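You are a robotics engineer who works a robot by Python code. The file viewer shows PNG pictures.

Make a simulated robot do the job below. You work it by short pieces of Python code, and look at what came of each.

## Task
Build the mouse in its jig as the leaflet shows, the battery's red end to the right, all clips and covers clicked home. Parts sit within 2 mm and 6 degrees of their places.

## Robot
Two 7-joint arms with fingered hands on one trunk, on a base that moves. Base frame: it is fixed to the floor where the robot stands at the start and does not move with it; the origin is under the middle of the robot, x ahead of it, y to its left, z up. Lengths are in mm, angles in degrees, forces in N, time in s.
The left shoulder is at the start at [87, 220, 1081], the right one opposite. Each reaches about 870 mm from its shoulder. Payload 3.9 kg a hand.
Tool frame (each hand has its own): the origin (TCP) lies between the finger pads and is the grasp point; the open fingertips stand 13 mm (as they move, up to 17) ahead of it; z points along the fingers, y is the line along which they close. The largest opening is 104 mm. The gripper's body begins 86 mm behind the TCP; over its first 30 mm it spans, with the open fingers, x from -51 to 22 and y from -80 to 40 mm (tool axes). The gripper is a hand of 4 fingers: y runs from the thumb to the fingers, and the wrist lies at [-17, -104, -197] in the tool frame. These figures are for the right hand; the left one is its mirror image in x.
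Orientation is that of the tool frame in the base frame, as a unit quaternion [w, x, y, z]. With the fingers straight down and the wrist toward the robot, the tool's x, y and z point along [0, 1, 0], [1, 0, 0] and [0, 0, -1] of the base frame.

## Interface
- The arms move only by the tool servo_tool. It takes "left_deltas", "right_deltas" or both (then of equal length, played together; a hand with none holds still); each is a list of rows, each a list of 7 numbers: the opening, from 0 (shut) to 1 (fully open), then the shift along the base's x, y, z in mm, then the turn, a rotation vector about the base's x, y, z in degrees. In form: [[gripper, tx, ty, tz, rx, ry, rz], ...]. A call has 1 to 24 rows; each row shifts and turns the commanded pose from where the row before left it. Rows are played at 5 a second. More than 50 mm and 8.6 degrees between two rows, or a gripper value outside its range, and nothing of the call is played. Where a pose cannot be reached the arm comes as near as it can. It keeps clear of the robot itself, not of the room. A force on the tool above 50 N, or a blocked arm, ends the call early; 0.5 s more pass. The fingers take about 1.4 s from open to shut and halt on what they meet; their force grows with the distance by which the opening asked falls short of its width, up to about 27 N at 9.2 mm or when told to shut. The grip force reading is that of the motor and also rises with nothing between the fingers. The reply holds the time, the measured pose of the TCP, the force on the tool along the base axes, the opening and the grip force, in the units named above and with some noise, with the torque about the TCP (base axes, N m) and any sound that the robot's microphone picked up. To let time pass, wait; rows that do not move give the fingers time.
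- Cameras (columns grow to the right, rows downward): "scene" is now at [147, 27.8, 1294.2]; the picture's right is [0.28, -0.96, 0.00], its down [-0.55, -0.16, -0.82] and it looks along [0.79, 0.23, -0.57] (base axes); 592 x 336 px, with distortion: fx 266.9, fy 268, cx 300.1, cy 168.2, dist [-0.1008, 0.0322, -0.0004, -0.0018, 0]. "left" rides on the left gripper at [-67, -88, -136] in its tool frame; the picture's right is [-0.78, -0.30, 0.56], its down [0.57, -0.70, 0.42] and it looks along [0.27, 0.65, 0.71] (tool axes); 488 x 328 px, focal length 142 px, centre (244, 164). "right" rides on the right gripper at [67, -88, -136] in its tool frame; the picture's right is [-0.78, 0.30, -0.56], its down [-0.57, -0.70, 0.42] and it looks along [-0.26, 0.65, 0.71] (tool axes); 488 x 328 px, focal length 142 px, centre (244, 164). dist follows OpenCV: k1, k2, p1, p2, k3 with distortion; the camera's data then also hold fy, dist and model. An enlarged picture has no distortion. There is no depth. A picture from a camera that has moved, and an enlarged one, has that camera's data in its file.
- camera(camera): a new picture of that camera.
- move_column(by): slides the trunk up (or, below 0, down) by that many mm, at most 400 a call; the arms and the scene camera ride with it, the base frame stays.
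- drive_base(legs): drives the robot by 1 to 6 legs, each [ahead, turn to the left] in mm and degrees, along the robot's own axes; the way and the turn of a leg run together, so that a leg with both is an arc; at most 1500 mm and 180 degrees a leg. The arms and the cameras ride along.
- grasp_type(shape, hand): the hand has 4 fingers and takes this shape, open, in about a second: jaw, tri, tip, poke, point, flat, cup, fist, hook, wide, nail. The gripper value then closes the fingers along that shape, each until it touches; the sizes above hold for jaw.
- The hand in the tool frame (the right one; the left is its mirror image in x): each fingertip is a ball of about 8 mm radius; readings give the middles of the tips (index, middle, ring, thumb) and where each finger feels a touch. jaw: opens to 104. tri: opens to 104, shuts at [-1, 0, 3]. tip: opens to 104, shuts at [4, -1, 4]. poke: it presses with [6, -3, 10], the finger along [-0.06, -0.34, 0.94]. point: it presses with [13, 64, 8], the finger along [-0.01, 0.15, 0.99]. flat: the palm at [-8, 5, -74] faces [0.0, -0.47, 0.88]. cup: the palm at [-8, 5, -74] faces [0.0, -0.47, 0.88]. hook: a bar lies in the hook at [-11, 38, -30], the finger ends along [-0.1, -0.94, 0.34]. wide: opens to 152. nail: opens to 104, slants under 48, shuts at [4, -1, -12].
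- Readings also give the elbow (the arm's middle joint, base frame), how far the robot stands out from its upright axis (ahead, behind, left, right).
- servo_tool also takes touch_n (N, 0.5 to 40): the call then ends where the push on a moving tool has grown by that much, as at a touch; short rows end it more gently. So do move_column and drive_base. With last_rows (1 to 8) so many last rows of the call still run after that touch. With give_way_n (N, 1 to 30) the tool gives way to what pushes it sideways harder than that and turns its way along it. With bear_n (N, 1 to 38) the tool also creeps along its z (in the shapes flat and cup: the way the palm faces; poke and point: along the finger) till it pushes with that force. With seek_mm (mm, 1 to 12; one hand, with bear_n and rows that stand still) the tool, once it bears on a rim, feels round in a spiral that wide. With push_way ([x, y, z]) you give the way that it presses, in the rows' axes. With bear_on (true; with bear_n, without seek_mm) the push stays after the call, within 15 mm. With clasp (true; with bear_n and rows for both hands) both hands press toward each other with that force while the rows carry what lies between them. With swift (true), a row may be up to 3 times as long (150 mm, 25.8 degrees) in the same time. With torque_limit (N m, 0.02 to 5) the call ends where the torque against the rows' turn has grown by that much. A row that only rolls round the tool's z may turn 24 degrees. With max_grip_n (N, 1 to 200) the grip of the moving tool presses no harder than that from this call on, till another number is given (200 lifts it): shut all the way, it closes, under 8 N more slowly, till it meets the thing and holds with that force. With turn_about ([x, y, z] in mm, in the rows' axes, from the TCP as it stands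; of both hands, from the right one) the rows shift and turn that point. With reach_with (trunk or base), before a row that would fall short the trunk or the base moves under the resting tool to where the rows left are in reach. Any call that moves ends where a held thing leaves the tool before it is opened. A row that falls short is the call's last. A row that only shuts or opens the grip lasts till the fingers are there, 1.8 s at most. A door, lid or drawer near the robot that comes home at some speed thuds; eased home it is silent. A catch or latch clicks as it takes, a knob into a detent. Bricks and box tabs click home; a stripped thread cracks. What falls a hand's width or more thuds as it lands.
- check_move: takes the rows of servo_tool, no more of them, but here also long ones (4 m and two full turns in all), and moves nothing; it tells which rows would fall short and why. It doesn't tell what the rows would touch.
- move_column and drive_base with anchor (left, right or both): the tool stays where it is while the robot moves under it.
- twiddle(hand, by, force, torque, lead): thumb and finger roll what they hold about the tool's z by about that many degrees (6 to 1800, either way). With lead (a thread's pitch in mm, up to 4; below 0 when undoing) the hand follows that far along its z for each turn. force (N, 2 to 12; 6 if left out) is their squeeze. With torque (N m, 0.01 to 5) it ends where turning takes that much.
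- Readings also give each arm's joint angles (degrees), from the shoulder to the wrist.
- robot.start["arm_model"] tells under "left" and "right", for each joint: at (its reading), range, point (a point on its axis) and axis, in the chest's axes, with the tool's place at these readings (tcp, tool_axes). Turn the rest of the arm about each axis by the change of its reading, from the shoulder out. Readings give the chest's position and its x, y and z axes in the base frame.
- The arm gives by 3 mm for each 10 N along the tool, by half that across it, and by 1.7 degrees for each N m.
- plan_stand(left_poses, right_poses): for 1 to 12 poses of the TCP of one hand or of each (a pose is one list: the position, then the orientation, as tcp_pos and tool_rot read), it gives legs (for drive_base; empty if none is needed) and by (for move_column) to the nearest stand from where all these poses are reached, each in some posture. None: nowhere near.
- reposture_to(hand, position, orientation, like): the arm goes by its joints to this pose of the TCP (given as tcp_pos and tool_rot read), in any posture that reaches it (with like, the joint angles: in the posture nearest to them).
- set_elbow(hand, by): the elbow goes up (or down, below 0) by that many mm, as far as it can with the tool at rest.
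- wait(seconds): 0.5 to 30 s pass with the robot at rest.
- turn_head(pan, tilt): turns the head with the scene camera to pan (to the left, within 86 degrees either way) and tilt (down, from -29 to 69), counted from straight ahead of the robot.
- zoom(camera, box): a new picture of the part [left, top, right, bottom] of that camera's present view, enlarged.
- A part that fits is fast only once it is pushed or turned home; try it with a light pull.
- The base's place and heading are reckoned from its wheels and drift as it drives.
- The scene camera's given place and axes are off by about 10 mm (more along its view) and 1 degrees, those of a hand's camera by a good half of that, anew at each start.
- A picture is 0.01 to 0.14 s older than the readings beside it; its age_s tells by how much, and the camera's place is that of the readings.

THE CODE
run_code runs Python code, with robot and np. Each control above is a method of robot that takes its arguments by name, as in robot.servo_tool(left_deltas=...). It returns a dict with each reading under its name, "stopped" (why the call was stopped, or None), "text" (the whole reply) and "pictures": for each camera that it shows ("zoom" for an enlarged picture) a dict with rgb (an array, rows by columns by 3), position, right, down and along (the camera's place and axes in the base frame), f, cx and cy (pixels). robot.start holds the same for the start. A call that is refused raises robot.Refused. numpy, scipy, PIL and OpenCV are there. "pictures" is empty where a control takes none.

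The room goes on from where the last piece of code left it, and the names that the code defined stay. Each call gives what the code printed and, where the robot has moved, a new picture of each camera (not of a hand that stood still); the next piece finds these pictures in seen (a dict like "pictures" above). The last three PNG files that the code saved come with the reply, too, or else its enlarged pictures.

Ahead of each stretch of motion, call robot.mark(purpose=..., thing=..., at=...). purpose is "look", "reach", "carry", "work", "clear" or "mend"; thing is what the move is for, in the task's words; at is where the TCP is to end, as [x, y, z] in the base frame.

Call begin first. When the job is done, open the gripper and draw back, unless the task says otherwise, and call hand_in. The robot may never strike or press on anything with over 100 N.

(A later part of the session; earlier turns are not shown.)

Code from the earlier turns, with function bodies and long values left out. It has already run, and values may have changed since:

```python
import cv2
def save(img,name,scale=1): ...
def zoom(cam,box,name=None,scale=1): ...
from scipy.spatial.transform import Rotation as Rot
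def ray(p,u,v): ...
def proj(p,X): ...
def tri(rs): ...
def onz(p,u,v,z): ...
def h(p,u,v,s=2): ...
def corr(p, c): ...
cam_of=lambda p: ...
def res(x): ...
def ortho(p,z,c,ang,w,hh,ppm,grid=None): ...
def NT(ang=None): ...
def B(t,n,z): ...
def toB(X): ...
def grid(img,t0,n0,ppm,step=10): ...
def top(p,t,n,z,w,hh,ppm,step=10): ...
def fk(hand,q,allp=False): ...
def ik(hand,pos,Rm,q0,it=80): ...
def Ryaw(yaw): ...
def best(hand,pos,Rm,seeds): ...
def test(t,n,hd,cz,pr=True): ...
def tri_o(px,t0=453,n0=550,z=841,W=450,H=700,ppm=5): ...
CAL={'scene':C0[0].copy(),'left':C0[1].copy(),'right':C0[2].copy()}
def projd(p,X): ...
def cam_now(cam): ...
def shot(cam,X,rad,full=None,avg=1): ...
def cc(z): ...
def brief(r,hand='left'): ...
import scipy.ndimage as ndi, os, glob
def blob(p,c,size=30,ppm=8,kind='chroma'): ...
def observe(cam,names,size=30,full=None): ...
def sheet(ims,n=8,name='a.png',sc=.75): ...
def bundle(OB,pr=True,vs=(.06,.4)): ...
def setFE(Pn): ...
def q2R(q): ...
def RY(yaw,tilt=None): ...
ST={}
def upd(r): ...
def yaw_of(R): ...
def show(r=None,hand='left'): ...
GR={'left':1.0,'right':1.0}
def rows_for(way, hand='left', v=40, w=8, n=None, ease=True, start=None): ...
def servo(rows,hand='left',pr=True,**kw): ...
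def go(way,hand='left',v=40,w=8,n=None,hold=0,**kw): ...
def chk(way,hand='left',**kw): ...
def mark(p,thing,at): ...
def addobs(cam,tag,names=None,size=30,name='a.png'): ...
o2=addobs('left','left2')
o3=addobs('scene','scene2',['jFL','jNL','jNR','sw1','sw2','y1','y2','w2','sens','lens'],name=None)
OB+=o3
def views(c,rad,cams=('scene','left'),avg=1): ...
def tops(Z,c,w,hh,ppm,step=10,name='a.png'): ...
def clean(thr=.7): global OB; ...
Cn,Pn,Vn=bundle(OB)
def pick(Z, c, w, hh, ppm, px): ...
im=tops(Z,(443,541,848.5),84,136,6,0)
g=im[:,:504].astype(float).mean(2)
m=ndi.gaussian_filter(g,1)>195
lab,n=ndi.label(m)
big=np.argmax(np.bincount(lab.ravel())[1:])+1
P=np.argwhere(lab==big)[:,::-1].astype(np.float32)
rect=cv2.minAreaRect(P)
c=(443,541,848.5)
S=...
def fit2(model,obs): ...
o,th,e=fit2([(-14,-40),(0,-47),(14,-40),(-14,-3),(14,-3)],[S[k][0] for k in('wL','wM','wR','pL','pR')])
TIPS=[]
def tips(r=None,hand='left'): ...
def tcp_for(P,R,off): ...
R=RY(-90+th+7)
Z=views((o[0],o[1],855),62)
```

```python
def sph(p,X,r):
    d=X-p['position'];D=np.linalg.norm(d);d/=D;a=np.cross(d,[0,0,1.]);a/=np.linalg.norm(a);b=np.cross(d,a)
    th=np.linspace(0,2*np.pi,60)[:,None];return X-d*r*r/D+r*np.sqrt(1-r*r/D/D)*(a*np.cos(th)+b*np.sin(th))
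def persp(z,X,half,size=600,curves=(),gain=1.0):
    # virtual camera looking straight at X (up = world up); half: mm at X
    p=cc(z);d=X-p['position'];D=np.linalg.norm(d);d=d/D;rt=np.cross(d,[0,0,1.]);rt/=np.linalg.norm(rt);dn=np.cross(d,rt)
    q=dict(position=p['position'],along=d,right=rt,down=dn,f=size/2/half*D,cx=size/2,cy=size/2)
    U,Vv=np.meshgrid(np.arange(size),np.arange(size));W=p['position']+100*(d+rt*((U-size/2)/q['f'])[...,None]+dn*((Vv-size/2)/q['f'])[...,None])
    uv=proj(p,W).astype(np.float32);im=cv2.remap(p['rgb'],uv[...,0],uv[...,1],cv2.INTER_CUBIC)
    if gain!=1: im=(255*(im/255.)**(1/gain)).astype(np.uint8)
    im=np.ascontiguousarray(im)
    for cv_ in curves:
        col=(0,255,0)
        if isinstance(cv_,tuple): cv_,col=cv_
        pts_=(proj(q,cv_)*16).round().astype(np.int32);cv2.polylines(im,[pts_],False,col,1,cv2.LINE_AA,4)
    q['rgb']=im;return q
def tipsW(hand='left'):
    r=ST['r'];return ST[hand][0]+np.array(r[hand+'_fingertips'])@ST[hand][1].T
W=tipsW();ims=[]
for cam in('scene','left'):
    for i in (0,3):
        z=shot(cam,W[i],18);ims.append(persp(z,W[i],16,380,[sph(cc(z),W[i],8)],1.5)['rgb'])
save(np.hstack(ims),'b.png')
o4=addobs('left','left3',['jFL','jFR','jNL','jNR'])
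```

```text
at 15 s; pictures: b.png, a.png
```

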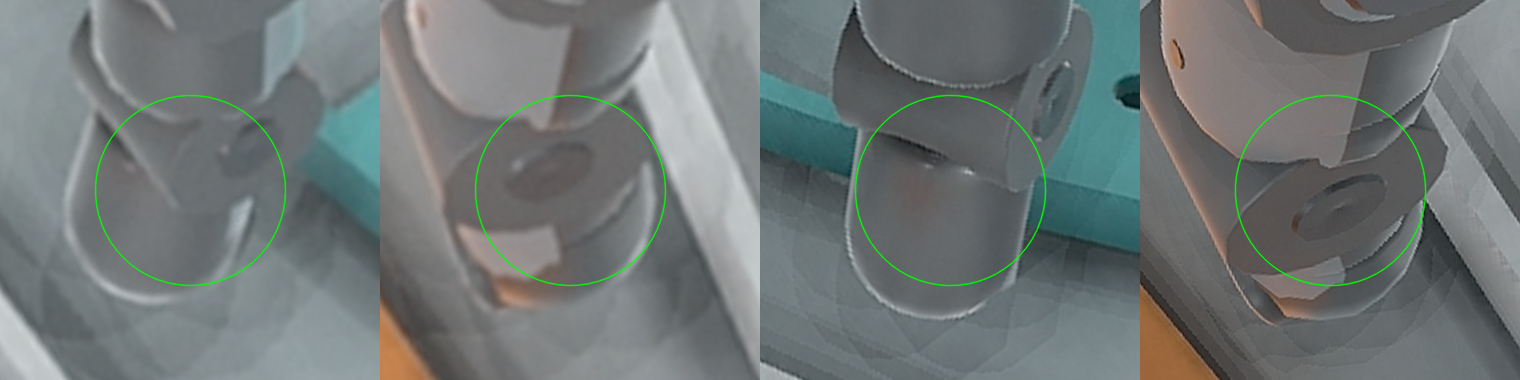

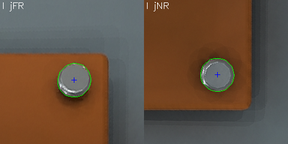

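```python
OB+=o4
def rel(d,n=1,g=None,rot=(0,0,0),hand='left'):
    g=GR[hand] if g is None else g
    return [[float(g)]+[float(a) for a in B(*d)/n]+[float(a) for a in B(*rot)/n] for i in range(n)]
r=servo(rel((0.9,0.2,-10),2)+rel((0,0,-12),8),touch_n=2.5);tips()
r=upd(robot.wait(seconds=.5));show();tips()
```

```text
t17.9 tcp [446.85 544.53 851.8 ] yaw -93.81 tilt [0.3  0.13] F [-0.2  0.4  0.3] w 71.2 g 0.0 cz 1182.9 stop: stopped in row 10 (left hand): the force on the tool changed by as much as was asked; the commanded pose now lies on the row's line, as far along as the tool got ["left joints allow a turn about the tool's z of: [70.0, -100.0]", "stopped in row 10 (left hand): the force on the tool changed by as much as was asked; the commanded pose now lies on the row's line, as far along as the tool got"]
tool idx [-11.8  41.6   4.4] thb [ -0.8 -45.2   2.5] | idx [487.6 530.  847.6] thb [401.7 546.7 849.1] mid [444.65 538.37 848.32] pinch yaw -101.0
t18.4 tcp [446.77 544.59 851.8 ] yaw -93.81 tilt [0.19 0.17] F [0.1 0.7 0.6] w 71.2 g 0.0 cz 1182.9 stop: None []
tool idx [-11.4  42.4   3.4] thb [ -0.8 -45.2   2.5] | idx [488.3 530.4 848.5] thb [401.6 546.8 849.2] mid [444.98 538.61 848.83] pinch yaw -100.7
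at 18 s; pictures: scene, left
```

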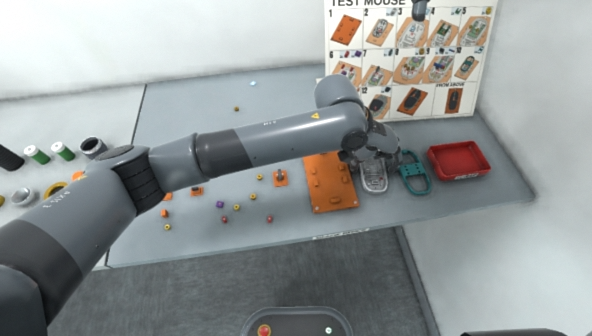

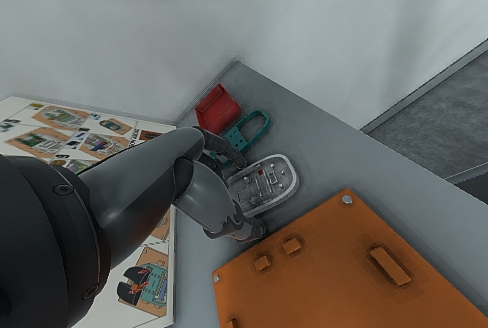

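```python
W=tipsW();ims=[];PS=[]
for cam in('scene','left'):
    for i in (0,3):
        z=shot(cam,W[i],18);q=persp(z,W[i],16,380,[sph(cc(z),W[i],8)],1.5);ims.append(q['rgb']);PS.append(q)
save(np.hstack(ims),'b.png')
Z=views((o[0],o[1],848),62);tops(Z,(444,540,848),120,100,6);
print(ST['r']['text'])
```

```text
t: 18.4
left_tcp_pos: [704.4, 2.4, 851.8]
left_tool_rot: [0.001, 0.952, 0.307, 0.002]
left_force: [0.6, 0.4, 0.6]
left_mean force: [0.04, -0.39, 1.0]
left_moment: [0.01, 0.04, 0.02]
left_width: 71.2
left_grasp_force: 0.0
left_shape: nail
left_fingertips: [[-11.4, 42.4, 3.4], [11.5, -4.0, -45.8], [30.3, -7.0, -53.2], [-0.8, -45.2, 2.5]]
left_touch: [-, -, -, [-3.4, -49.8, 11.8]]
left_joint angles: [55.2, 17.2, -65.4, 94.0, 61.1, -58.4, -6.8]
left_elbow: [364.3, 295.3, 1039.0]
right_tcp_pos: [741.8, 51.5, 1207.0]
right_tool_rot: [0.0, 0.49, 0.871, -0.001]
right_force: [0.2, -0.2, 0.9]
right_mean force: [-0.13, 0.34, 0.13]
right_moment: [0.01, -0.01, -0.01]
right_width: 103.5
right_grasp_force: 0.0
right_shape: jaw
right_fingertips: [[12.2, 59.6, 3.5], [-11.1, 60.1, 4.0], [-35.3, 59.9, -0.5], [0.3, -60.6, 0.9]]
right_joint angles: [72.0, 69.2, -28.7, 104.6, -106.3, 100.0, -136.1]
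right_elbow: [669.0, -314.5, 1227.7]
trunk travel left (down, up): [-637.0, 303.0]
robot x, y, heading: [206.4, -85.7, 31.5]
stands out: [604.0, 243.0, 306.0, 516.0]
chest position: [206.4, -82.1, 1182.9]
chest axes: [[0.8552, 0.5182, -0.0001], [-0.5182, 0.8552, 0.0001], [0.0002, 0.0, 1.0]]
head pan, tilt: [-0.1, 57.1]
at 18 s; pictures: b.png, a.png
```

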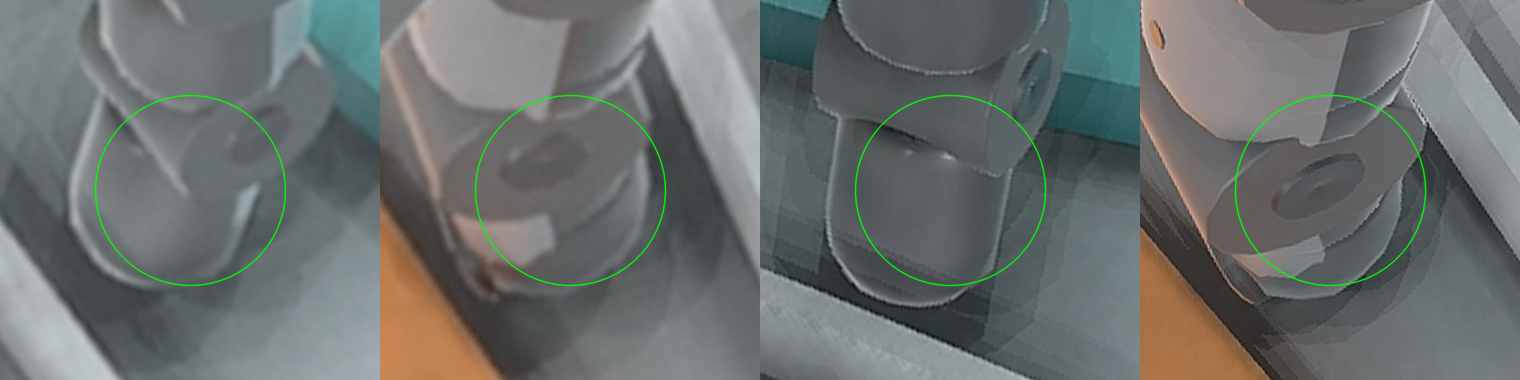

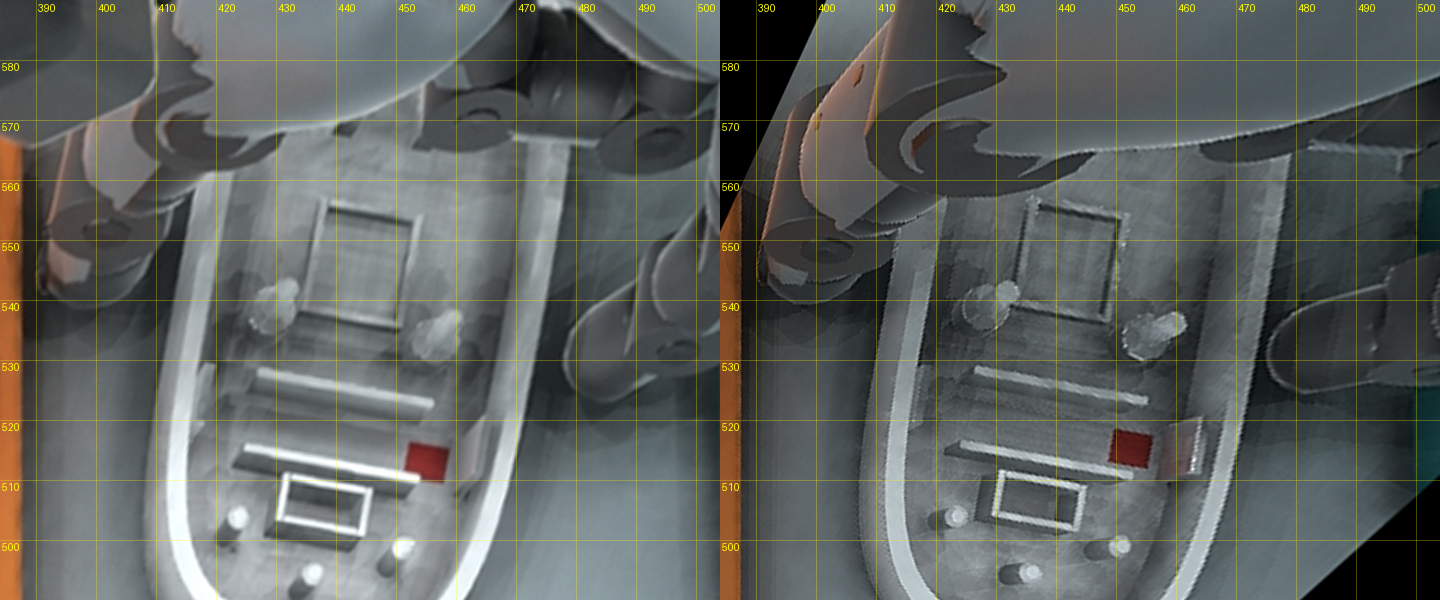

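```python
r=servo(rel((1.3,1.6,0.6),1)+rel((0,0,0),1));tips()
r=servo(rel((0,0,0),1,g=0.0),max_grip_n=12);tips();print(r['left_touch'] if 'left_touch' in r else '')
Z=views((o[0],o[1],848),62);tops(Z,(444,540,848.5),110,136,6);
```

```text
t18.8 tcp [447.74 545.61 852.4 ] yaw -93.81 tilt [0.3  0.13] F [ 0.3  0.  -0.4] w 71.2 g 0.0 cz 1182.9 stop: None ["left joints allow a turn about the tool's z of: [70.0, -100.0]"]
tool idx [-11.4  42.4   3.4] thb [ -0.8 -45.2   2.5] | idx [489.3 531.4 849.2] thb [402.6 547.8 849.7] mid [445.95 539.62 849.43] pinch yaw -100.7
t21.9 tcp [447.82 545.54 852.4 ] yaw -93.81 tilt [0.3  0.13] F [-0.8  0.1 -0.4] w 0.1 g 3.2 cz 1182.9 stop: None ["left joints allow a turn about the tool's z of: [70.0, -100.0]"]
tool idx [ -6.6   4.1 -10.4] thb [  0.   -9.2 -13.1] | idx [451.4 538.7 862.8] thb [438.6 546.1 865.5] mid [444.99 542.39 864.13] pinch yaw -120.2
at 22 s; pictures: scene, left, a.png
```

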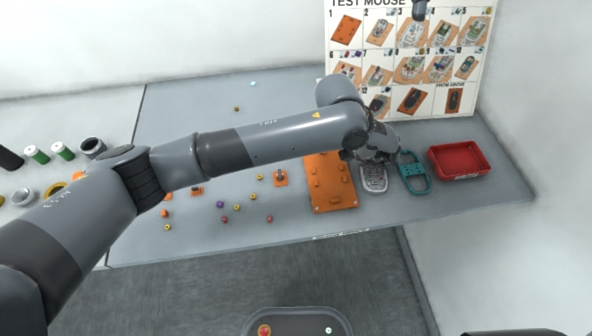

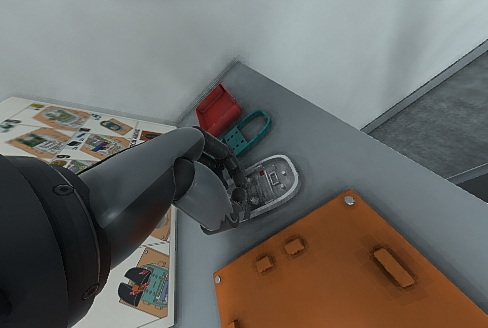

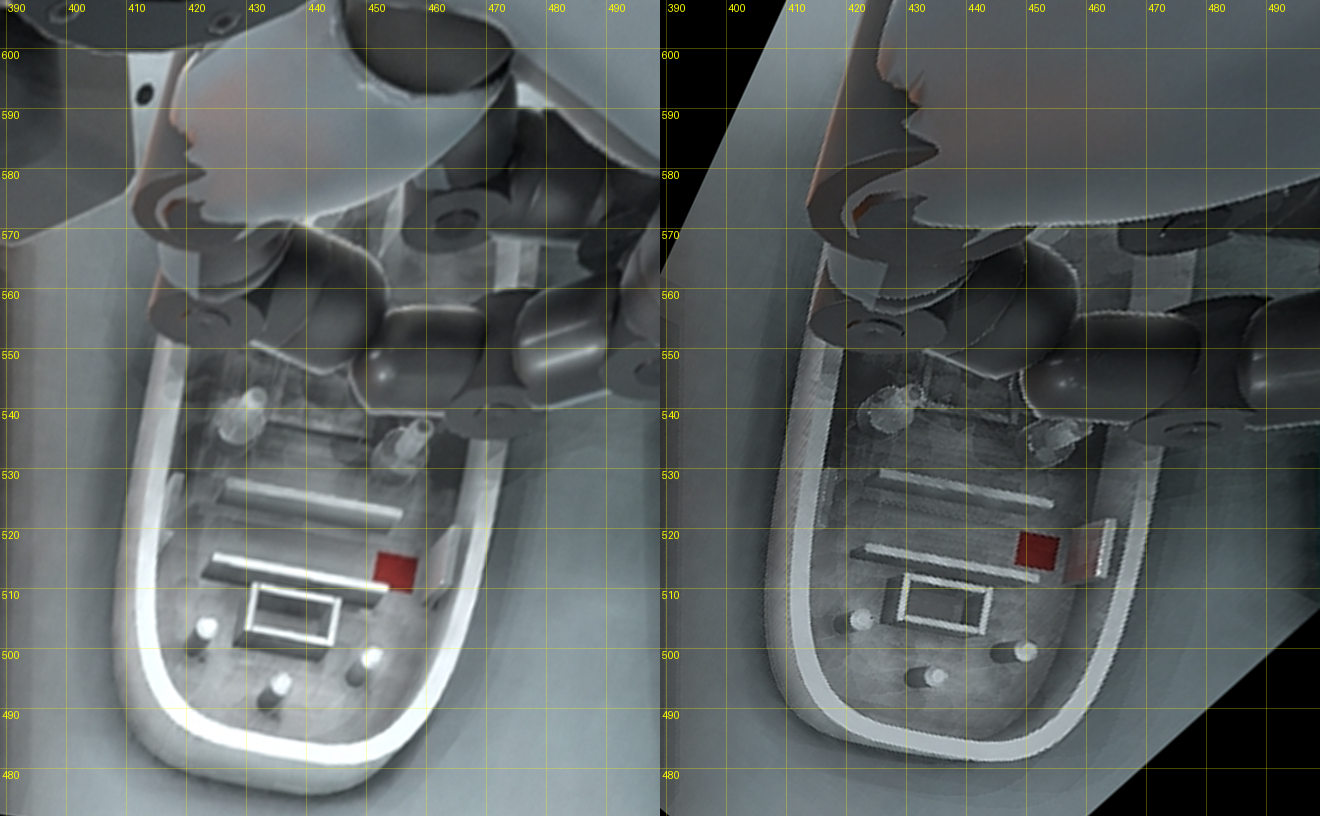

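```python
W=tipsW();M=(W[0]+W[3])/2;ims=[]
for cam in('scene','left'):
    z=shot(cam,M,45,avg=3);q=persp(z,M,45,750,[sph(cc(z),W[i],8) for i in(0,3)],1.5);ims.append(q['rgb'])
save(np.hstack(ims),'b.png');print(r['text'][:700])
```

```text
t: 21.9
left_tcp_pos: [705.8, 2.2, 852.4]
left_tool_rot: [0.002, 0.952, 0.307, 0.002]
left_force: [-0.4, 0.7, -0.4]
left_mean force: [0.14, -0.13, -0.31]
left_moment: [-0.02, -0.01, 0.0]
left_width: 0.1
left_grasp_force: 3.2
left_shape: nail
left_fingertips: [[-6.6, 4.1, -10.4], [11.5, -4.0, -45.8], [30.3, -7.0, -53.2], [0.0, -9.2, -13.1]]
left_joint angles: [55.4, 17.0, -65.3, 93.6, 61.3, -58.4, -7.0]
left_elbow: [366.4, 292.7, 1036.1]
right_tcp_pos: [741.8, 51.6, 1207.0]
right_tool_rot: [0.0, 0.49, 0.871, -0.001]
right_force: [-0.6, -0.1, -0.1]
right_mean force: [-0.07, 0.0, -0.04]
right_moment: [0.02, 0.0, 0.01]
right_width: 103.5
right_grasp_force: 0.1
right_shape: jaw
right_fingertips:
at 22 s; pictures: b.png
```

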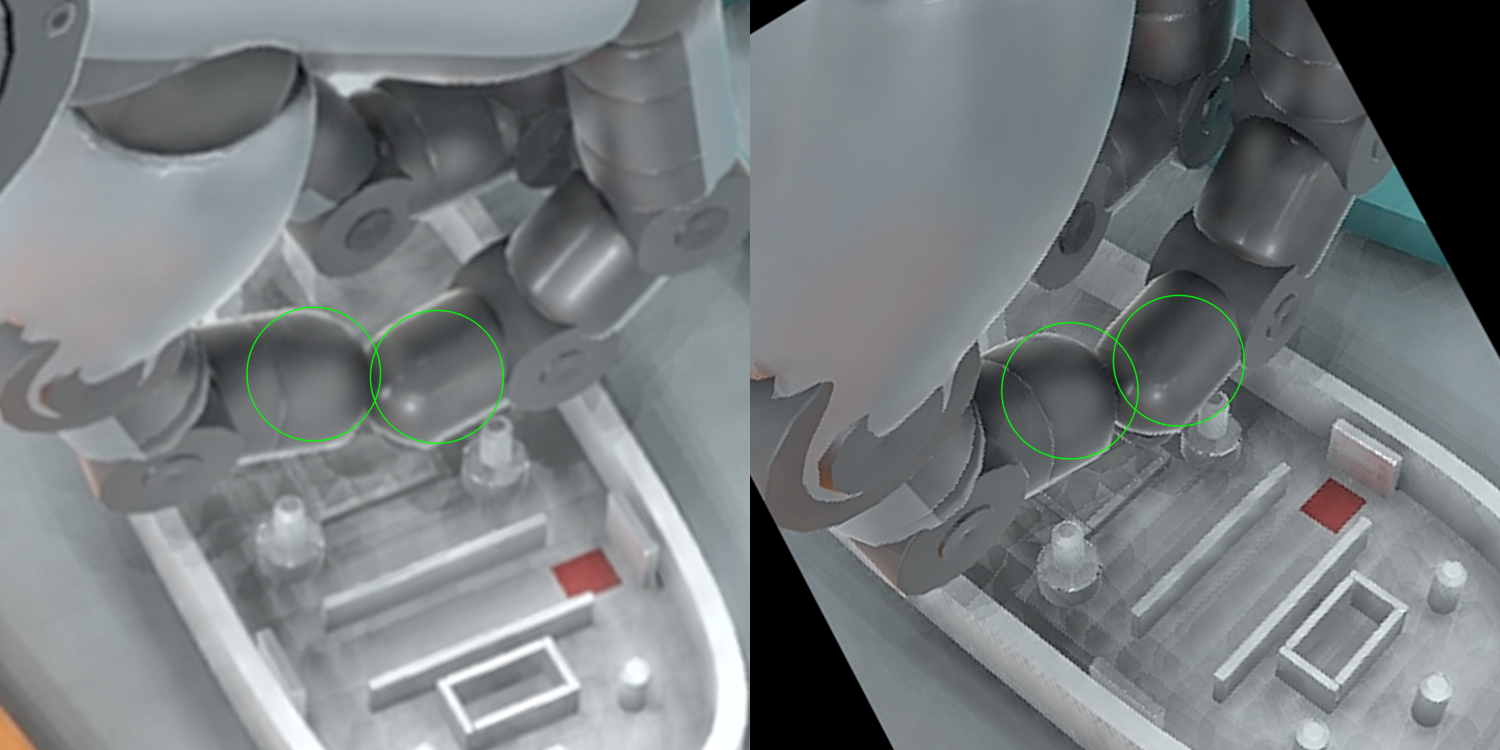

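```python
PSa=[persp(shot(cam,M,45),M,45,750) for cam in('scene','left')]
def tri_p(PS,px):
    X,e=tri([ray(p,*q) for p,q in zip(PS,px)]);return X,max(e)
for k,px in {'thbIP':[(178,472),(215,537)],'idxDIP':[(572,368),(535,312)],'idxPIP':[(706,225),(628,158)],'wL':[(634,668),(683,685)],'red':[(587,572),(582,505)],'pinL':[(289,504),(318,530)]}.items():
    X,e=tri_p(PSa,px);print(k,toB(X).round(1),round(e,2),'tool',(ST['left'][1].T@(X-ST['left'][0])).round(1))
mark('mend','the bottom shell',B(446,545,853))
r=servo(rel((0,0,18),2))
r=upd(robot.grasp_type(shape='tip',hand='left'));GR['left']=1.0;show();tips()
r=servo(rel((0,0,-3),2,g=.68)+rel((0,0,0),2,g=.68));tips()
```

```text
thbIP [421.  549.9 854.9] 0.34 tool [  2.5 -27.   -2.6]
idxDIP [466.2 531.2 861.7] 0.44 tool [-13.1  19.3  -9.2]
idxPIP [484.7 529.3 875.7] 0.7 tool [-13.7  38.  -23.2]
wL [447.2 498.6 840.8] 7.01 tool [-46.9   2.5  11.5]
red [460.  518.8 837. ] 0.14 tool [-25.9  13.9  15.4]
pinL [432.6 543.2 846.6] 0.08 tool [ -3.3 -15.1   5.8]
t22.8 tcp [449.12 546.02 871.8 ] yaw -93.81 tilt [0.3  0.13] F [ 0.7 -0.2 -0.5] w 0.1 g 12.0 cz 1182.9 stop: None ["left joints allow a turn about the tool's z of: [80.0, -110.0]"]
t23.9 tcp [449.54 546.06 871.8 ] yaw -93.81 tilt [0.3  0.13] F [ 0.9  0.  -0.6] w 94.0 g 0.2 cz 1182.9 stop: None []
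tool idx [-12.   54.9   3.7] thb [ -0.8 -57.1   1.5] | idx [503.5 530.4 868.3] thb [392.5 549.1 870. ] mid [448.03 539.76 869.18] pinch yaw -99.5
t25.3 tcp [447.8  547.25 869.  ] yaw -93.81 tilt [0.3  0.13] F [0.8 0.3 0.1] w 68.5 g 0.1 cz 1182.9 stop: None ["left joints allow a turn about the tool's z of: [80.0, -110.0]"]
tool idx [-10.8  38.9   3.8] thb [  0.2 -42.9   2. ] | idx [485.9 533.9 865.4] thb [405.  550.3 866.8] mid [445.46 542.1  866.08] pinch yaw -101.5
at 25 s; pictures: scene, left, 225_zoom.png, 227_zoom.png
```

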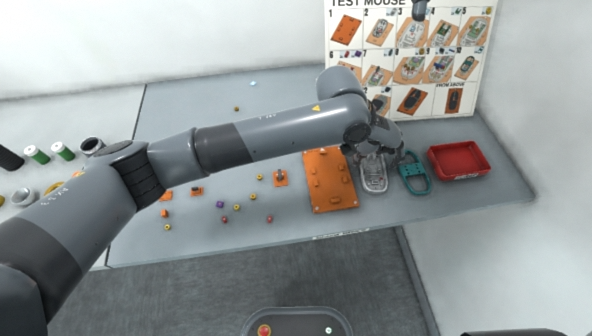

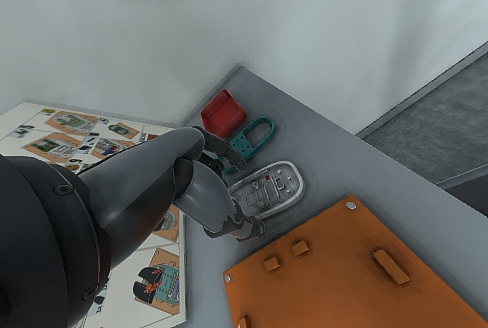

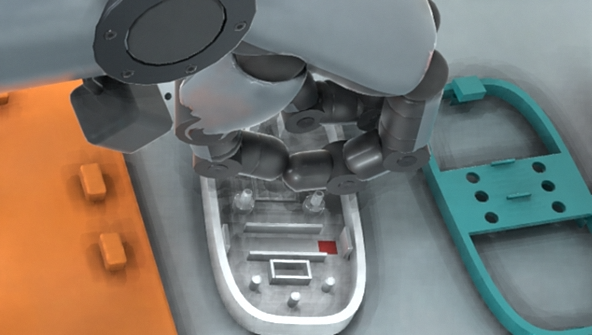

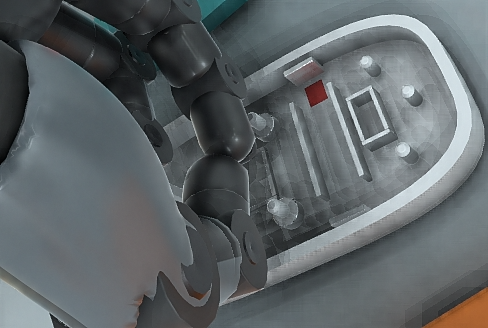

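```python
mark('reach','the bottom shell',B(448,545.7,852))
r=servo(rel((0.5,-1.4,-11),2)+rel((0,0,-6),4),touch_n=2.5);tips()
r=servo(rel((0,0,0),1,g=0.0),max_grip_n=10);tips();print([l for l in r['text'].split('\n') if 'touch' in l])
Z=views((o[0],o[1],848),62);tops(Z,(444,540,848.5),110,136,6);
```

```text
t26.9 tcp [449.04 546.87 853.5 ] yaw -93.81 tilt [0.3  0.13] F [0.1 1.4 1.6] w 72.3 g 0.0 cz 1183.0 stop: None ["left joints allow a turn about the tool's z of: [70.0, -100.0]"]
tool idx [-11.   42.5   4. ] thb [  0.2 -43.8   3.6] | idx [490.7 533.1 849.7] thb [405.4 550.  849.7] mid [448.05 541.53 849.68] pinch yaw -101.2
t27.6 tcp [449.22 546.46 853.7 ] yaw -93.81 tilt [0.3  0.13] F [-1.2 -0.   2.9] w 63.2 g 0.1 cz 1182.9 stop: None ["left joints allow a turn about the tool's z of: [70.0, -100.0]"]
tool idx [-9.9 37.3  3.9] thb [  0.  -40.6   3.5] | idx [485.8 534.1 850. ] thb [408.7 549.2 850. ] mid [447.27 541.64 849.98] pinch yaw -101.1
['left_touch: [[-15.9, 38.9, 12.2], -, -, [-3.9, -46.5, 12.6]]']
at 28 s; pictures: scene, left, a.png
```

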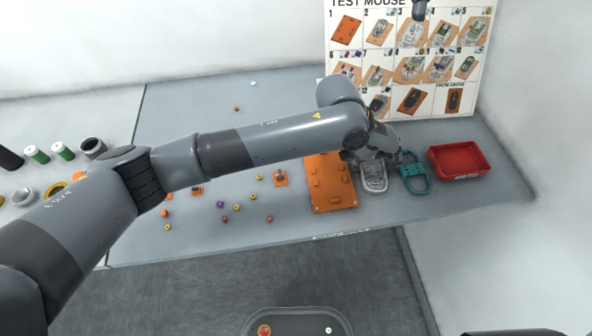

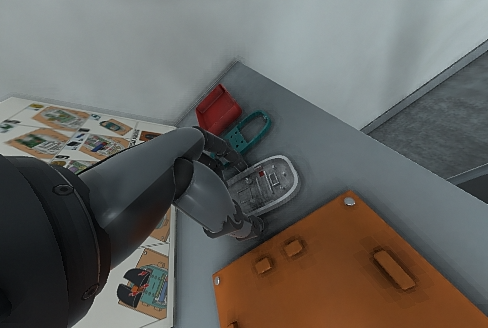

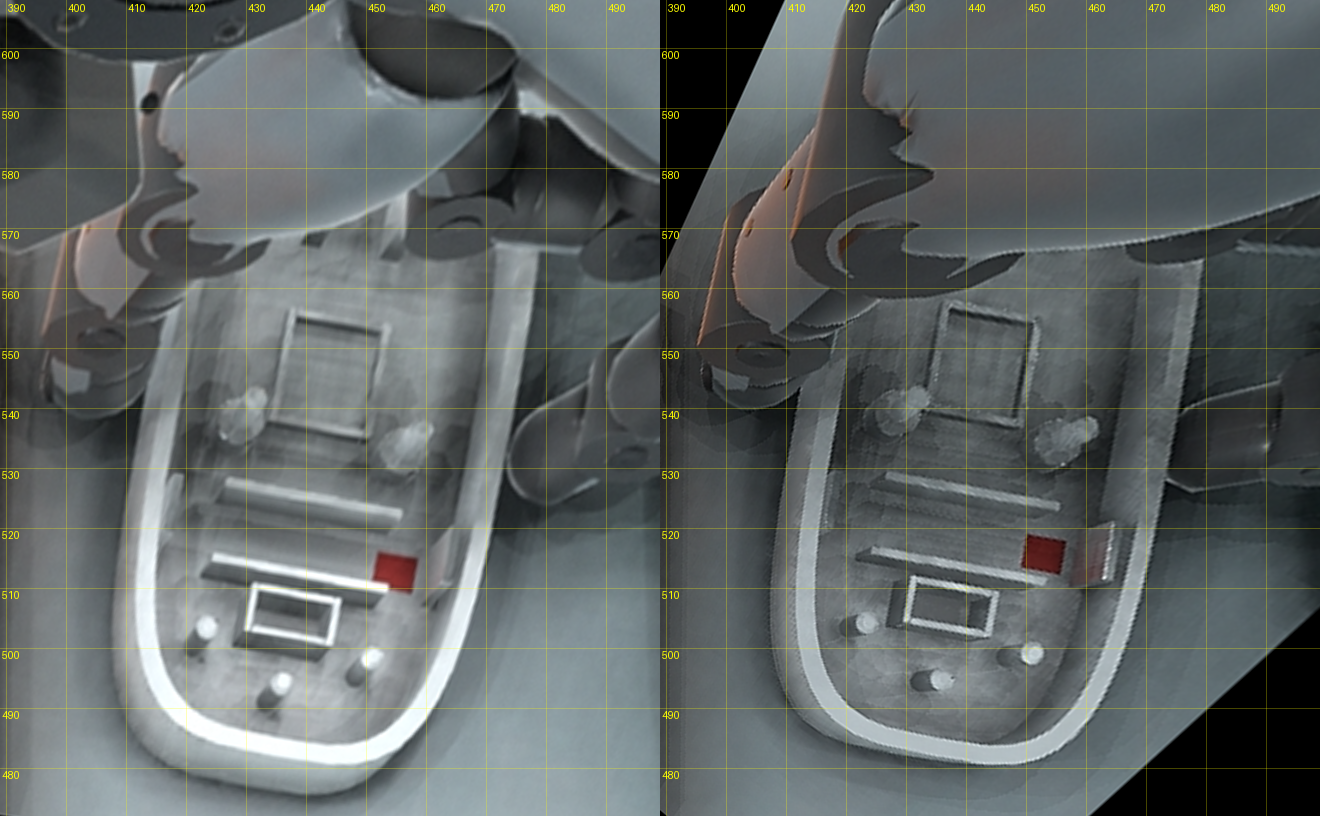

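```python
def touch(r=None):
    r=r or ST['r'];print([l for l in r['text'].split('\n') if l.startswith('left_touch') or 'mean force' in l and l.startswith('left')])
r=servo(rel((0,0,1.0),1,g=0.0)+rel((0,0,0),5,g=0.0));tips();touch()
Z=views((o[0],o[1],848),62);tops(Z,(444,540,848.5),110,136,6);
```

```text
t29.1 tcp [446.82 546.37 852.6 ] yaw -93.81 tilt [0.3  0.13] F [-0.2 -0.2  0.4] w 52.0 g 10.1 cz 1182.9 stop: None ["left joints allow a turn about the tool's z of: [70.0, -100.0]"]
tool idx [-10.   31.6   3.8] thb [  0.5 -36.8   2.7] | idx [477.7 534.3 848.9] thb [410.1 549.3 849.7] mid [443.92 541.81 849.32] pinch yaw -102.5
['left_mean force: [-0.08, -0.13, 0.86]', 'left_touch: [[-9.7, 26.4, 4.9], -, -, [0.9, -31.2, 3.1]]']
at 29 s; pictures: scene, left, a.png
```

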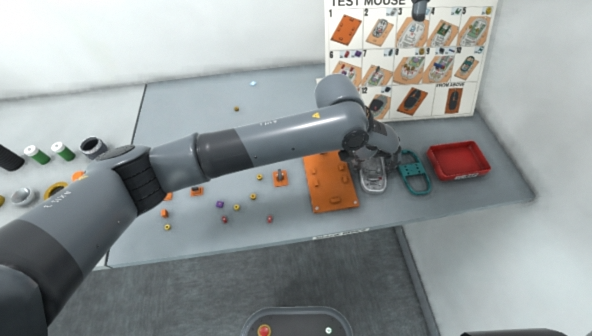

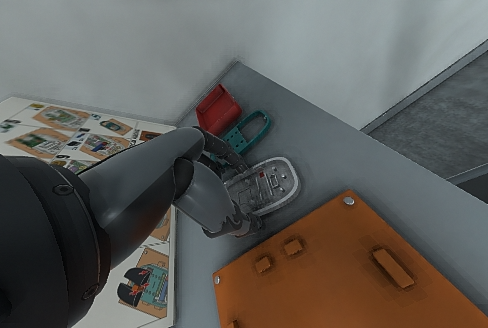

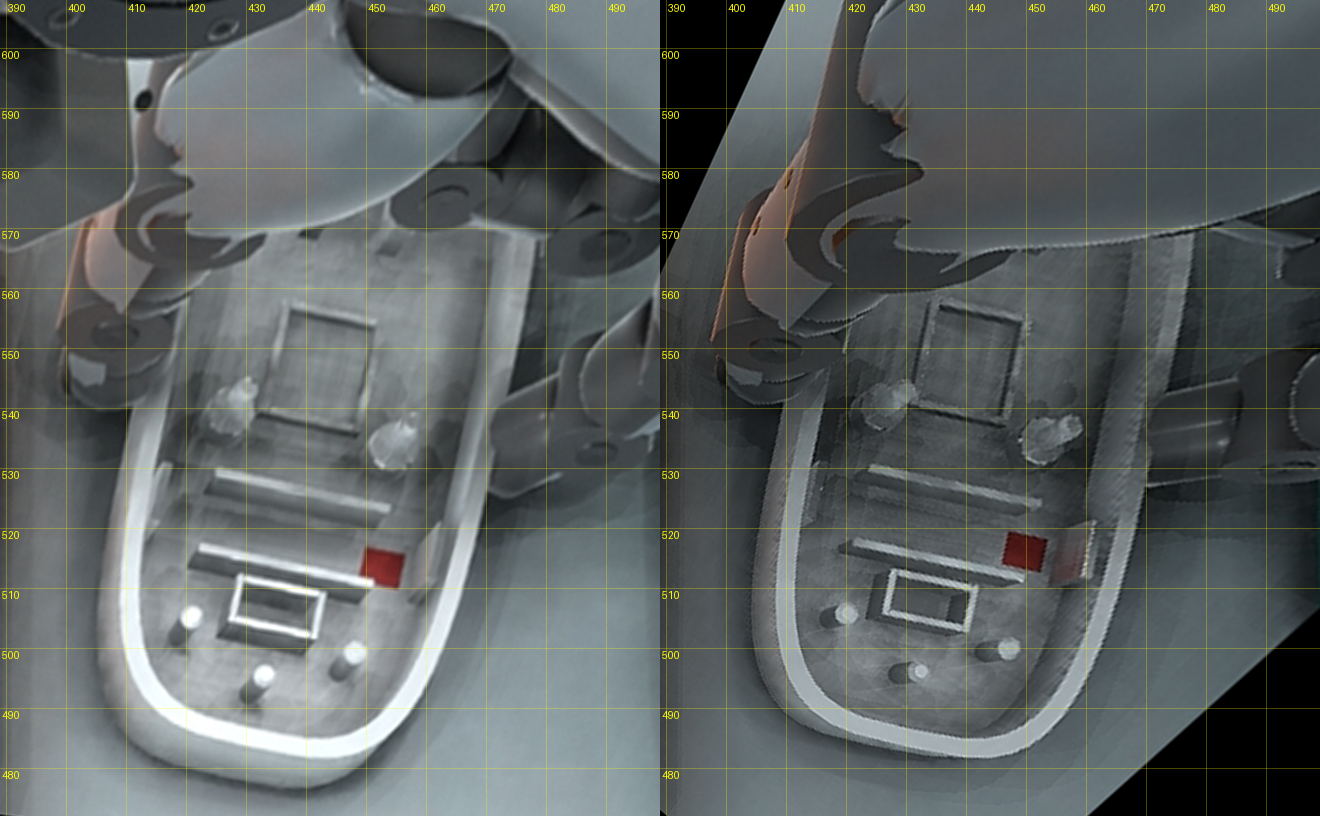

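```python
r=ST['r'];CH=(np.array(r['chest position']),np.array(r['chest axes']).T);qR=np.array(r['right_joint angles'])
pr=cam_now('right');pR,RR=ST['right'];camoff=RR.T@(pr['position']-pR);camR=RR.T@np.stack([pr['right'],pr['down'],pr['along']],1)
HP=np.array([[x,y,z] for x in(-51,25) for y in(-69,75) for z in(12,-60)]+[[-17,-104,-197],[-60,-104,-197],[-17,-150,-197],[-17,-104,-240],[90,-88,-136],[67,-110,-136],[67,-70,-120],[0,-60,-129],[0,20,-129]],float)
rng=np.random.default_rng(0);J=B(338.5,535,855);res_=[]
for it in range(60000):
    cp=B(rng.uniform(480,570),rng.uniform(340,460),rng.uniform(950,1010))
    R=Rot.from_rotvec(rng.normal(size=3)*0.6).as_matrix()@RR
    d=(R@camR).T@(J-cp)
    if d[2]<50: continue
    u,v=244+141.5*d[0]/d[2],164+141.5*d[1]/d[2]
    if not((55<u<165 and 45<v<280) or (45<v<80 and 55<u<380)): continue
    p=cp-R@camoff;Hb=toB(p+HP@R.T)
    if ((Hb[:,1]>375)&(Hb[:,2]<885)).any(): continue
    if ((Hb[:,1]>400)&(Hb[:,0]<475)).any(): continue
    res_.append((np.degrees(Rot.from_matrix(R@RR.T).magnitude()),Hb[:,1].max(),p,R,cp,u,v,np.linalg.norm(d)))
print(len(res_))
out=[]
for a in sorted(res_,key=lambda a:a[0]+max(a[1]-400,0)*.2+a[7]*.2)[:150]:
    q,e,er,m,el=ik('right',CH[1].T@(a[2]-CH[0]),CH[1].T@a[3],qR,60)
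    if e<1 and er<1 and m>8: out.append((a,q,m,toB(CH[1]@el+CH[0])))
for a,q,m,el in out[:14]: print('rot %.0f maxn %.0f'%a[:2],'tcp',toB(a[2]).round(),'cam',toB(a[4]).round(),'uv %.0f %.0f d %.0f'%a[5:],'z',toB(a[3][:,2]).round(2),'y',toB(a[3][:,1]).round(2),'m %.0f'%m,q.round(),el.round())
```

```text
161
rot 37 maxn 577 tcp [583. 498. 940.] cam [ 527.  344. 1002.] uv 90 76 d 306 z [ 0.11  0.49 -0.86] y [-0.26  0.85  0.45] m 9 [ 108.  135. -135.  135. -151.    7. -142.] [ 672.   21. 1233.]
rot 35 maxn 610 tcp [573. 524. 922.] cam [ 526.  379. 1010.] uv 114 65 d 289 z [ 0.12  0.33 -0.94] y [-0.36  0.89  0.27] m 15 [  29.  117.  -51.  129. -141.   10. -130.] [ 691.  119. 1300.]
rot 37 maxn 597 tcp [565. 510. 923.] cam [ 527.  361. 1009.] uv 136 80 d 300 z [ 0.08  0.35 -0.93] y [-0.4   0.87  0.29] m 13 [  49.  118.  -74.  131. -138.    5. -138.] [ 689.  104. 1299.]
rot 40 maxn 583 tcp [557. 495. 921.] cam [ 525.  347. 1010.] uv 160 83 d 307 z [ 0.1   0.33 -0.94] y [-0.46  0.85  0.25] m 12 [  31.  121.  -57.  132. -135.    3. -141.] [ 682.  107. 1315.]
rot 43 maxn 579 tcp [560. 489. 914.] cam [ 512.  349. 1008.] uv 181 56 d 297 z [ 0.28  0.25 -0.93] y [-0.5   0.86  0.08] m 11 [  -1.  124.  -21.  133. -134.   14. -140.] [ 672.  136. 1337.]
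rot 41 maxn 585 tcp [580. 506. 949.] cam [ 533.  346. 1005.] uv 94 82 d 310 z [ 0.09  0.53 -0.84] y [-0.33  0.82  0.48] m 10 [ 107.  134. -134.  134. -147.    3. -147.] [ 675.   27. 1238.]
rot 44 maxn 595 tcp [579. 512. 936.] cam [539. 351. 996.] uv 119 69 d 306 z [ 0.12  0.5  -0.86] y [-0.42  0.81  0.41] m 12 [ 103.  127. -130.  132. -148.    3. -147.] [ 686.   55. 1256.]
rot 92 maxn 369 tcp [394. 317. 817.] cam [489. 341. 964.] uv 88 90 d 269 z [-0.94  0.05 -0.33] y [ 0.33  0.37 -0.87] m 15 [ -51.   68.   -3.  128.  -89.   40. -114.] [ 655.  -32. 1124.]
rot 43 maxn 620 tcp [555. 539. 946.] cam [ 537.  376. 1010.] uv 87 141 d 298 z [-0.19  0.53 -0.83] y [-0.24  0.79  0.56] m 15 [ -51.   97.   26.  119. -136.   -9. -136.] [ 704.   75. 1234.]
rot 51 maxn 593 tcp [528. 520. 963.] cam [507. 349. 999.] uv 87 181 d 289 z [-0.24  0.68 -0.69] y [-0.13  0.69  0.72] m 18 [ -46.   78.   20.  126. -137.  -11. -147.] [ 686.   13. 1158.]
rot 50 maxn 595 tcp [523. 521. 968.] cam [ 504.  350. 1005.] uv 93 177 d 290 z [-0.22  0.66 -0.71] y [-0.18  0.69  0.7 ] m 17 [ -47.   80.   22.  127. -138.   -9. -147.] [ 690.   19. 1169.]
rot 51 maxn 608 tcp [523. 532. 949.] cam [512. 362. 990.] uv 95 179 d 280 z [-0.3   0.65 -0.7 ] y [-0.14  0.7   0.7 ] m 23 [ -39.   84.   11.  121. -133.  -15. -146.] [ 699.   45. 1169.]
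rot 53 maxn 619 tcp [508. 549. 971.] cam [ 482.  378. 1004.] uv 61 225 d 260 z [-0.28  0.71 -0.64] y [-0.01  0.66  0.75] m 18 [ -33.   69.   11.  126. -138.   -5. -147.] [ 678.   24. 1099.]
rot 43 maxn 639 tcp [553. 556. 942.] cam [ 538.  394. 1009.] uv 84 128 d 288 z [-0.16  0.5  -0.85] y [-0.31  0.79  0.53] m 27 [ -39.  105.   15.  117. -133.   -9. -139.] [ 705.  108. 1251.]
at 29 s; pictures: none, as the robot has not moved
```

```python
def look_R(cp,J,u,v,roll):
    dc=np.array([(u-244)/141.5,(v-164)/141.5,1]);dc/=np.linalg.norm(dc);dw=(J-cp)/np.linalg.norm(J-cp)
    R0=Rot.align_vectors([dw],[dc])[0].as_matrix();return Rot.from_rotvec(dw*roll).as_matrix()@R0@camR.T
res_=[]
for it in range(40000):
    cp=B(rng.uniform(470,540),rng.uniform(330,400),rng.uniform(975,1030))
    u,v=rng.uniform(55,380),rng.uniform(45,280)
    if not(u<165 or v<80): continue
    if np.hypot(u-244,v-164)>170: continue
    R=look_R(cp,J,u,v,rng.uniform(0,2*np.pi));p=cp-R@camoff;Hb=toB(p+HP@R.T)
    if Hb[:,1].max()>410 or ((Hb[:,1]>370)&(Hb[:,2]<875)).any() or Hb[:,0].min()<340: continue
    res_.append((np.degrees(Rot.from_matrix(R@RR.T).magnitude()),Hb[:,1].max(),p,R,cp,u,v,np.linalg.norm(J-cp)))
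print(len(res_));out=[]
for a in sorted(res_,key=lambda a:a[0]*.5+a[7])[:250]:
    q,e,er,m,el=ik('right',CH[1].T@(a[2]-CH[0]),CH[1].T@a[3],qR,60)
    if e<1 and er<1 and m>8: out.append((a,q,m,toB(CH[1]@el+CH[0])))
for i,(a,q,m,el) in enumerate(out[:16]): print(i,'rot %.0f maxn %.0f'%a[:2],'tcp',toB(a[2]).round(),'cam',toB(a[4]).round(),'uv %.0f %.0f d %.0f'%a[5:],'z',toB(a[3][:,2]).round(2),'y',toB(a[3][:,1]).round(2),'m %.0f'%m,q.round(),el.round())
```

```text
307
0 rot 98 maxn 395 tcp [381. 312. 877.] cam [492. 374. 998.] uv 119 56 d 265 z [-0.98 -0.13 -0.15] y [ 0.12  0.24 -0.96] m 16 [ -44.   63.    3.  128.  -80.   65. -112.] [ 651.  -22. 1093.]
1 rot 107 maxn 408 tcp [374. 324. 890.] cam [500. 386. 996.] uv 121 74 d 261 z [-1.   -0.04 -0.07] y [ 0.07  0.14 -0.99] m 17 [ -42.   63.    1.  127.  -76.   65. -105.] [ 652.  -18. 1089.]
2 rot 96 maxn 402 tcp [396. 311. 880.] cam [ 503.  381. 1001.] uv 121 50 d 268 z [-0.97 -0.21 -0.15] y [ 0.09  0.26 -0.96] m 19 [ -42.   65.    3.  125.  -77.   70. -117.] [ 657.  -12. 1094.]
3 rot 96 maxn 388 tcp [399. 311. 856.] cam [507. 367. 983.] uv 107 65 d 270 z [-0.97 -0.13 -0.18] y [ 0.13  0.3  -0.95] m 20 [ -45.   61.    3.  124.  -81.   65. -119.] [ 642.  -31. 1087.]
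4 rot 107 maxn 392 tcp [401. 335. 843.] cam [502. 370. 983.] uv 77 156 d 265 z [-0.9   0.21 -0.38] y [ 0.39  0.02 -0.92] m 10 [-49.  71.   5. 134. -96.  50. -79.] [ 665.  -18. 1132.]
5 rot 110 maxn 402 tcp [385. 321. 875.] cam [516. 380. 976.] uv 101 89 d 265 z [-1.   -0.   -0.05] y [ 0.05  0.09 -0.99] m 19 [ -44.   62.    1.  125.  -76.   65. -106.] [ 646.  -25. 1087.]
6 rot 101 maxn 406 tcp [369. 322. 908.] cam [ 481.  384. 1028.] uv 135 67 d 270 z [-0.98 -0.07 -0.18] y [ 0.16  0.17 -0.97] m 11 [-43.  64.   7. 133. -82.  68. -98.] [ 654.  -18. 1095.]
7 rot 108 maxn 396 tcp [383. 313. 877.] cam [515. 375. 976.] uv 111 67 d 267 z [-1.   -0.07  0.  ] y [-0.01  0.17 -0.99] m 21 [ -44.   59.   -0.  123.  -74.   68. -114.] [ 639.  -30. 1078.]
8 rot 109 maxn 396 tcp [380. 318. 877.] cam [514. 374. 976.] uv 117 75 d 267 z [-1.   -0.03 -0.  ] y [-0.    0.17 -0.98] m 20 [ -44.   58.    0.  124.  -75.   66. -113.] [ 634.  -33. 1075.]
9 rot 97 maxn 390 tcp [411. 316. 858.] cam [510. 368. 994.] uv 86 101 d 277 z [-0.95 -0.02 -0.3 ] y [ 0.29  0.19 -0.94] m 15 [ -49.   60.    9.  129.  -90.   66. -104.] [ 636.  -43. 1094.]
10 rot 95 maxn 389 tcp [415. 314. 855.] cam [515. 367. 990.] uv 93 89 d 278 z [-0.96 -0.07 -0.27] y [ 0.24  0.25 -0.94] m 18 [ -47.   59.    8.  126.  -87.   67. -112.] [ 636.  -40. 1090.]
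11 rot 114 maxn 396 tcp [380. 327. 880.] cam [501. 374. 998.] uv 93 127 d 270 z [-0.96  0.17 -0.24] y [ 0.24 -0.05 -0.97] m 9 [-48.  62.   8. 135. -89.  63. -81.] [ 643.  -37. 1101.]
12 rot 119 maxn 407 tcp [385. 324. 889.] cam [521. 385. 982.] uv 91 112 d 268 z [-0.99  0.1  -0.07] y [ 0.06 -0.08 -1.  ] m 17 [-45.  62.   4. 127. -76.  68. -92.] [ 647.  -27. 1092.]
13 rot 106 maxn 403 tcp [400. 311. 884.] cam [524. 381. 987.] uv 105 69 d 275 z [-0.99 -0.12 -0.04] y [ 0.03  0.14 -0.99] m 21 [ -43.   62.    3.  123.  -74.   72. -113.] [ 647.  -23. 1086.]
14 rot 108 maxn 386 tcp [367. 311. 894.] cam [502. 364. 993.] uv 135 57 d 274 z [-1.   -0.05  0.01] y [-0.03  0.22 -0.97] m 17 [ -46.   54.    3.  127.  -77.   69. -114.] [ 617.  -48. 1068.]
15 rot 109 maxn 386 tcp [373. 308. 886.] cam [501. 364. 993.] uv 103 75 d 274 z [-1.    0.02 -0.09] y [ 0.09  0.11 -0.99] m 14 [ -49.   56.    6.  130.  -82.   68. -103.] [ 623.  -51. 1082.]
at 29 s; pictures: none, as the robot has not moved
```

```python
PARK=out[3][0]
def carry_pose(obj_now,yaw_now,obj_to,yaw_to,hand='left'):
    p,R=ST[hand];dR=Rot.from_euler('z',yaw_to-yaw_now,degrees=True).as_matrix()
    return B(*obj_to)+dR@(p-B(*obj_now)),dR@R
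p1,R1=carry_pose((442.7,541.5,840),-12,(338.5,539.4,857),0)
p0,R0=ST['left']
mark('carry','the bottom shell',p1-[0,0,11])
r=go([(p0+[0,0,16],R0,0),(p0+B(-15,0,28),R0,0),(p1+B(12,0,10),R1,0),(p1,R1,0)],v=18,hold=1);tips();touch()
pR,RR=ST['right'];rv=Rot.from_matrix(PARK[3]@RR.T).as_rotvec()
wayR=[(B(520,470,1110),Rot.from_rotvec(rv*.35).as_matrix()@RR,1),(B(470,340,960),Rot.from_rotvec(rv*.8).as_matrix()@RR,1),(PARK[2],PARK[3],1)]
chk(wayR,'right')
for p,R,g in wayR:
    Hb=toB(p+HP@R.T);print(Hb.min(0).round(),Hb.max(0).round())
```

```text
t31.3 tcp [344.32 541.16 869.5 ] yaw -81.91 tilt [0.31 0.27] F [-0.3 -0.8  0.2] w 52.0 g 9.7 cz 1182.9 stop: None ["left joints allow a turn about the tool's z of: [190.0, -100.0]"]
tool idx [-10.   31.6   3.8] thb [  0.5 -36.8   2.7] | idx [377.  535.7 865.9] thb [307.8 536.5 866.6] mid [342.43 536.1  866.22] pinch yaw -90.6
['left_touch: [[-8.8, 25.7, 5.0], -, -, [0.1, -30.6, 3.4]]']
16 every row is in reach
right fingertips at the last pose, as now bent (base frame): [[518.0, -94.0, 803.0], [503.0, -110.0, 796.0], [491.0, -131.0, 790.0], [474.0, -114.0, 913.0]]
[ 470.  379. 1056.] [ 618.  559. 1356.]
[430. 261. 874.] [ 658.  412. 1163.]
[374. 241. 769.] [ 622.  388. 1029.]
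at 31 s; pictures: scene, left
```

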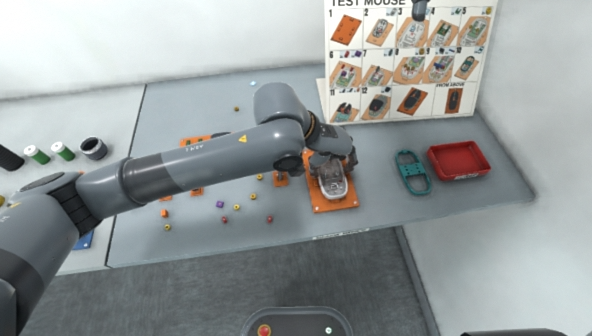

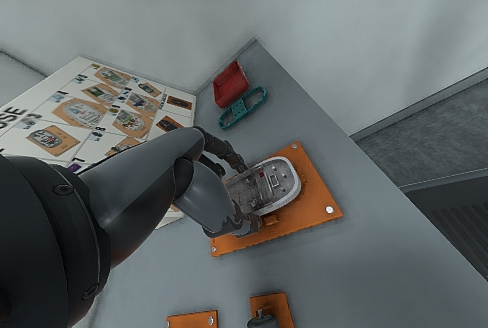

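```python
mark('look','the jig, from the side',PARK[2])
r=go(wayR,'right',hold=1);show(r,'left');print(r['right_joint angles'],toB(np.array(r['right_elbow'])),toB(PARK[2]))
o5=addobs('right','right2',size=36,name='a.png');o6=addobs('left','left4',name='b.png');o7=addobs('scene','scene3',['jNL','jNR','sw1','sw2','y1','y2','w2','sens'],name='c.png')
```

```text
t35.3 tcp [397.73 309.21 857.8 ] yaw -24.54 tilt [-55.84  -7.53] F [-1.  -0.4 -0.5] w 103.5 g 0.0 cz 1183.2 stop: None ["right joints allow a turn about the tool's z of: [340.0, -40.0]"]
t35.3 tcp [344.88 541.21 869.4 ] yaw -81.91 tilt [0.31 0.27] F [-0.   0.8 -1.6] w 52.5 g 9.8 cz 1183.2 stop: None ["right joints allow a turn about the tool's z of: [340.0, -40.0]"]
[-43.4, 41.8, 9.1, 125.0, -93.4, 81.7, -118.1] [ 578.47910243  -54.51034815 1026.9       ] [399.0594353  310.95063007 856.20290071]
at 35 s; pictures: scene, right, a.png, b.png, c.png
```

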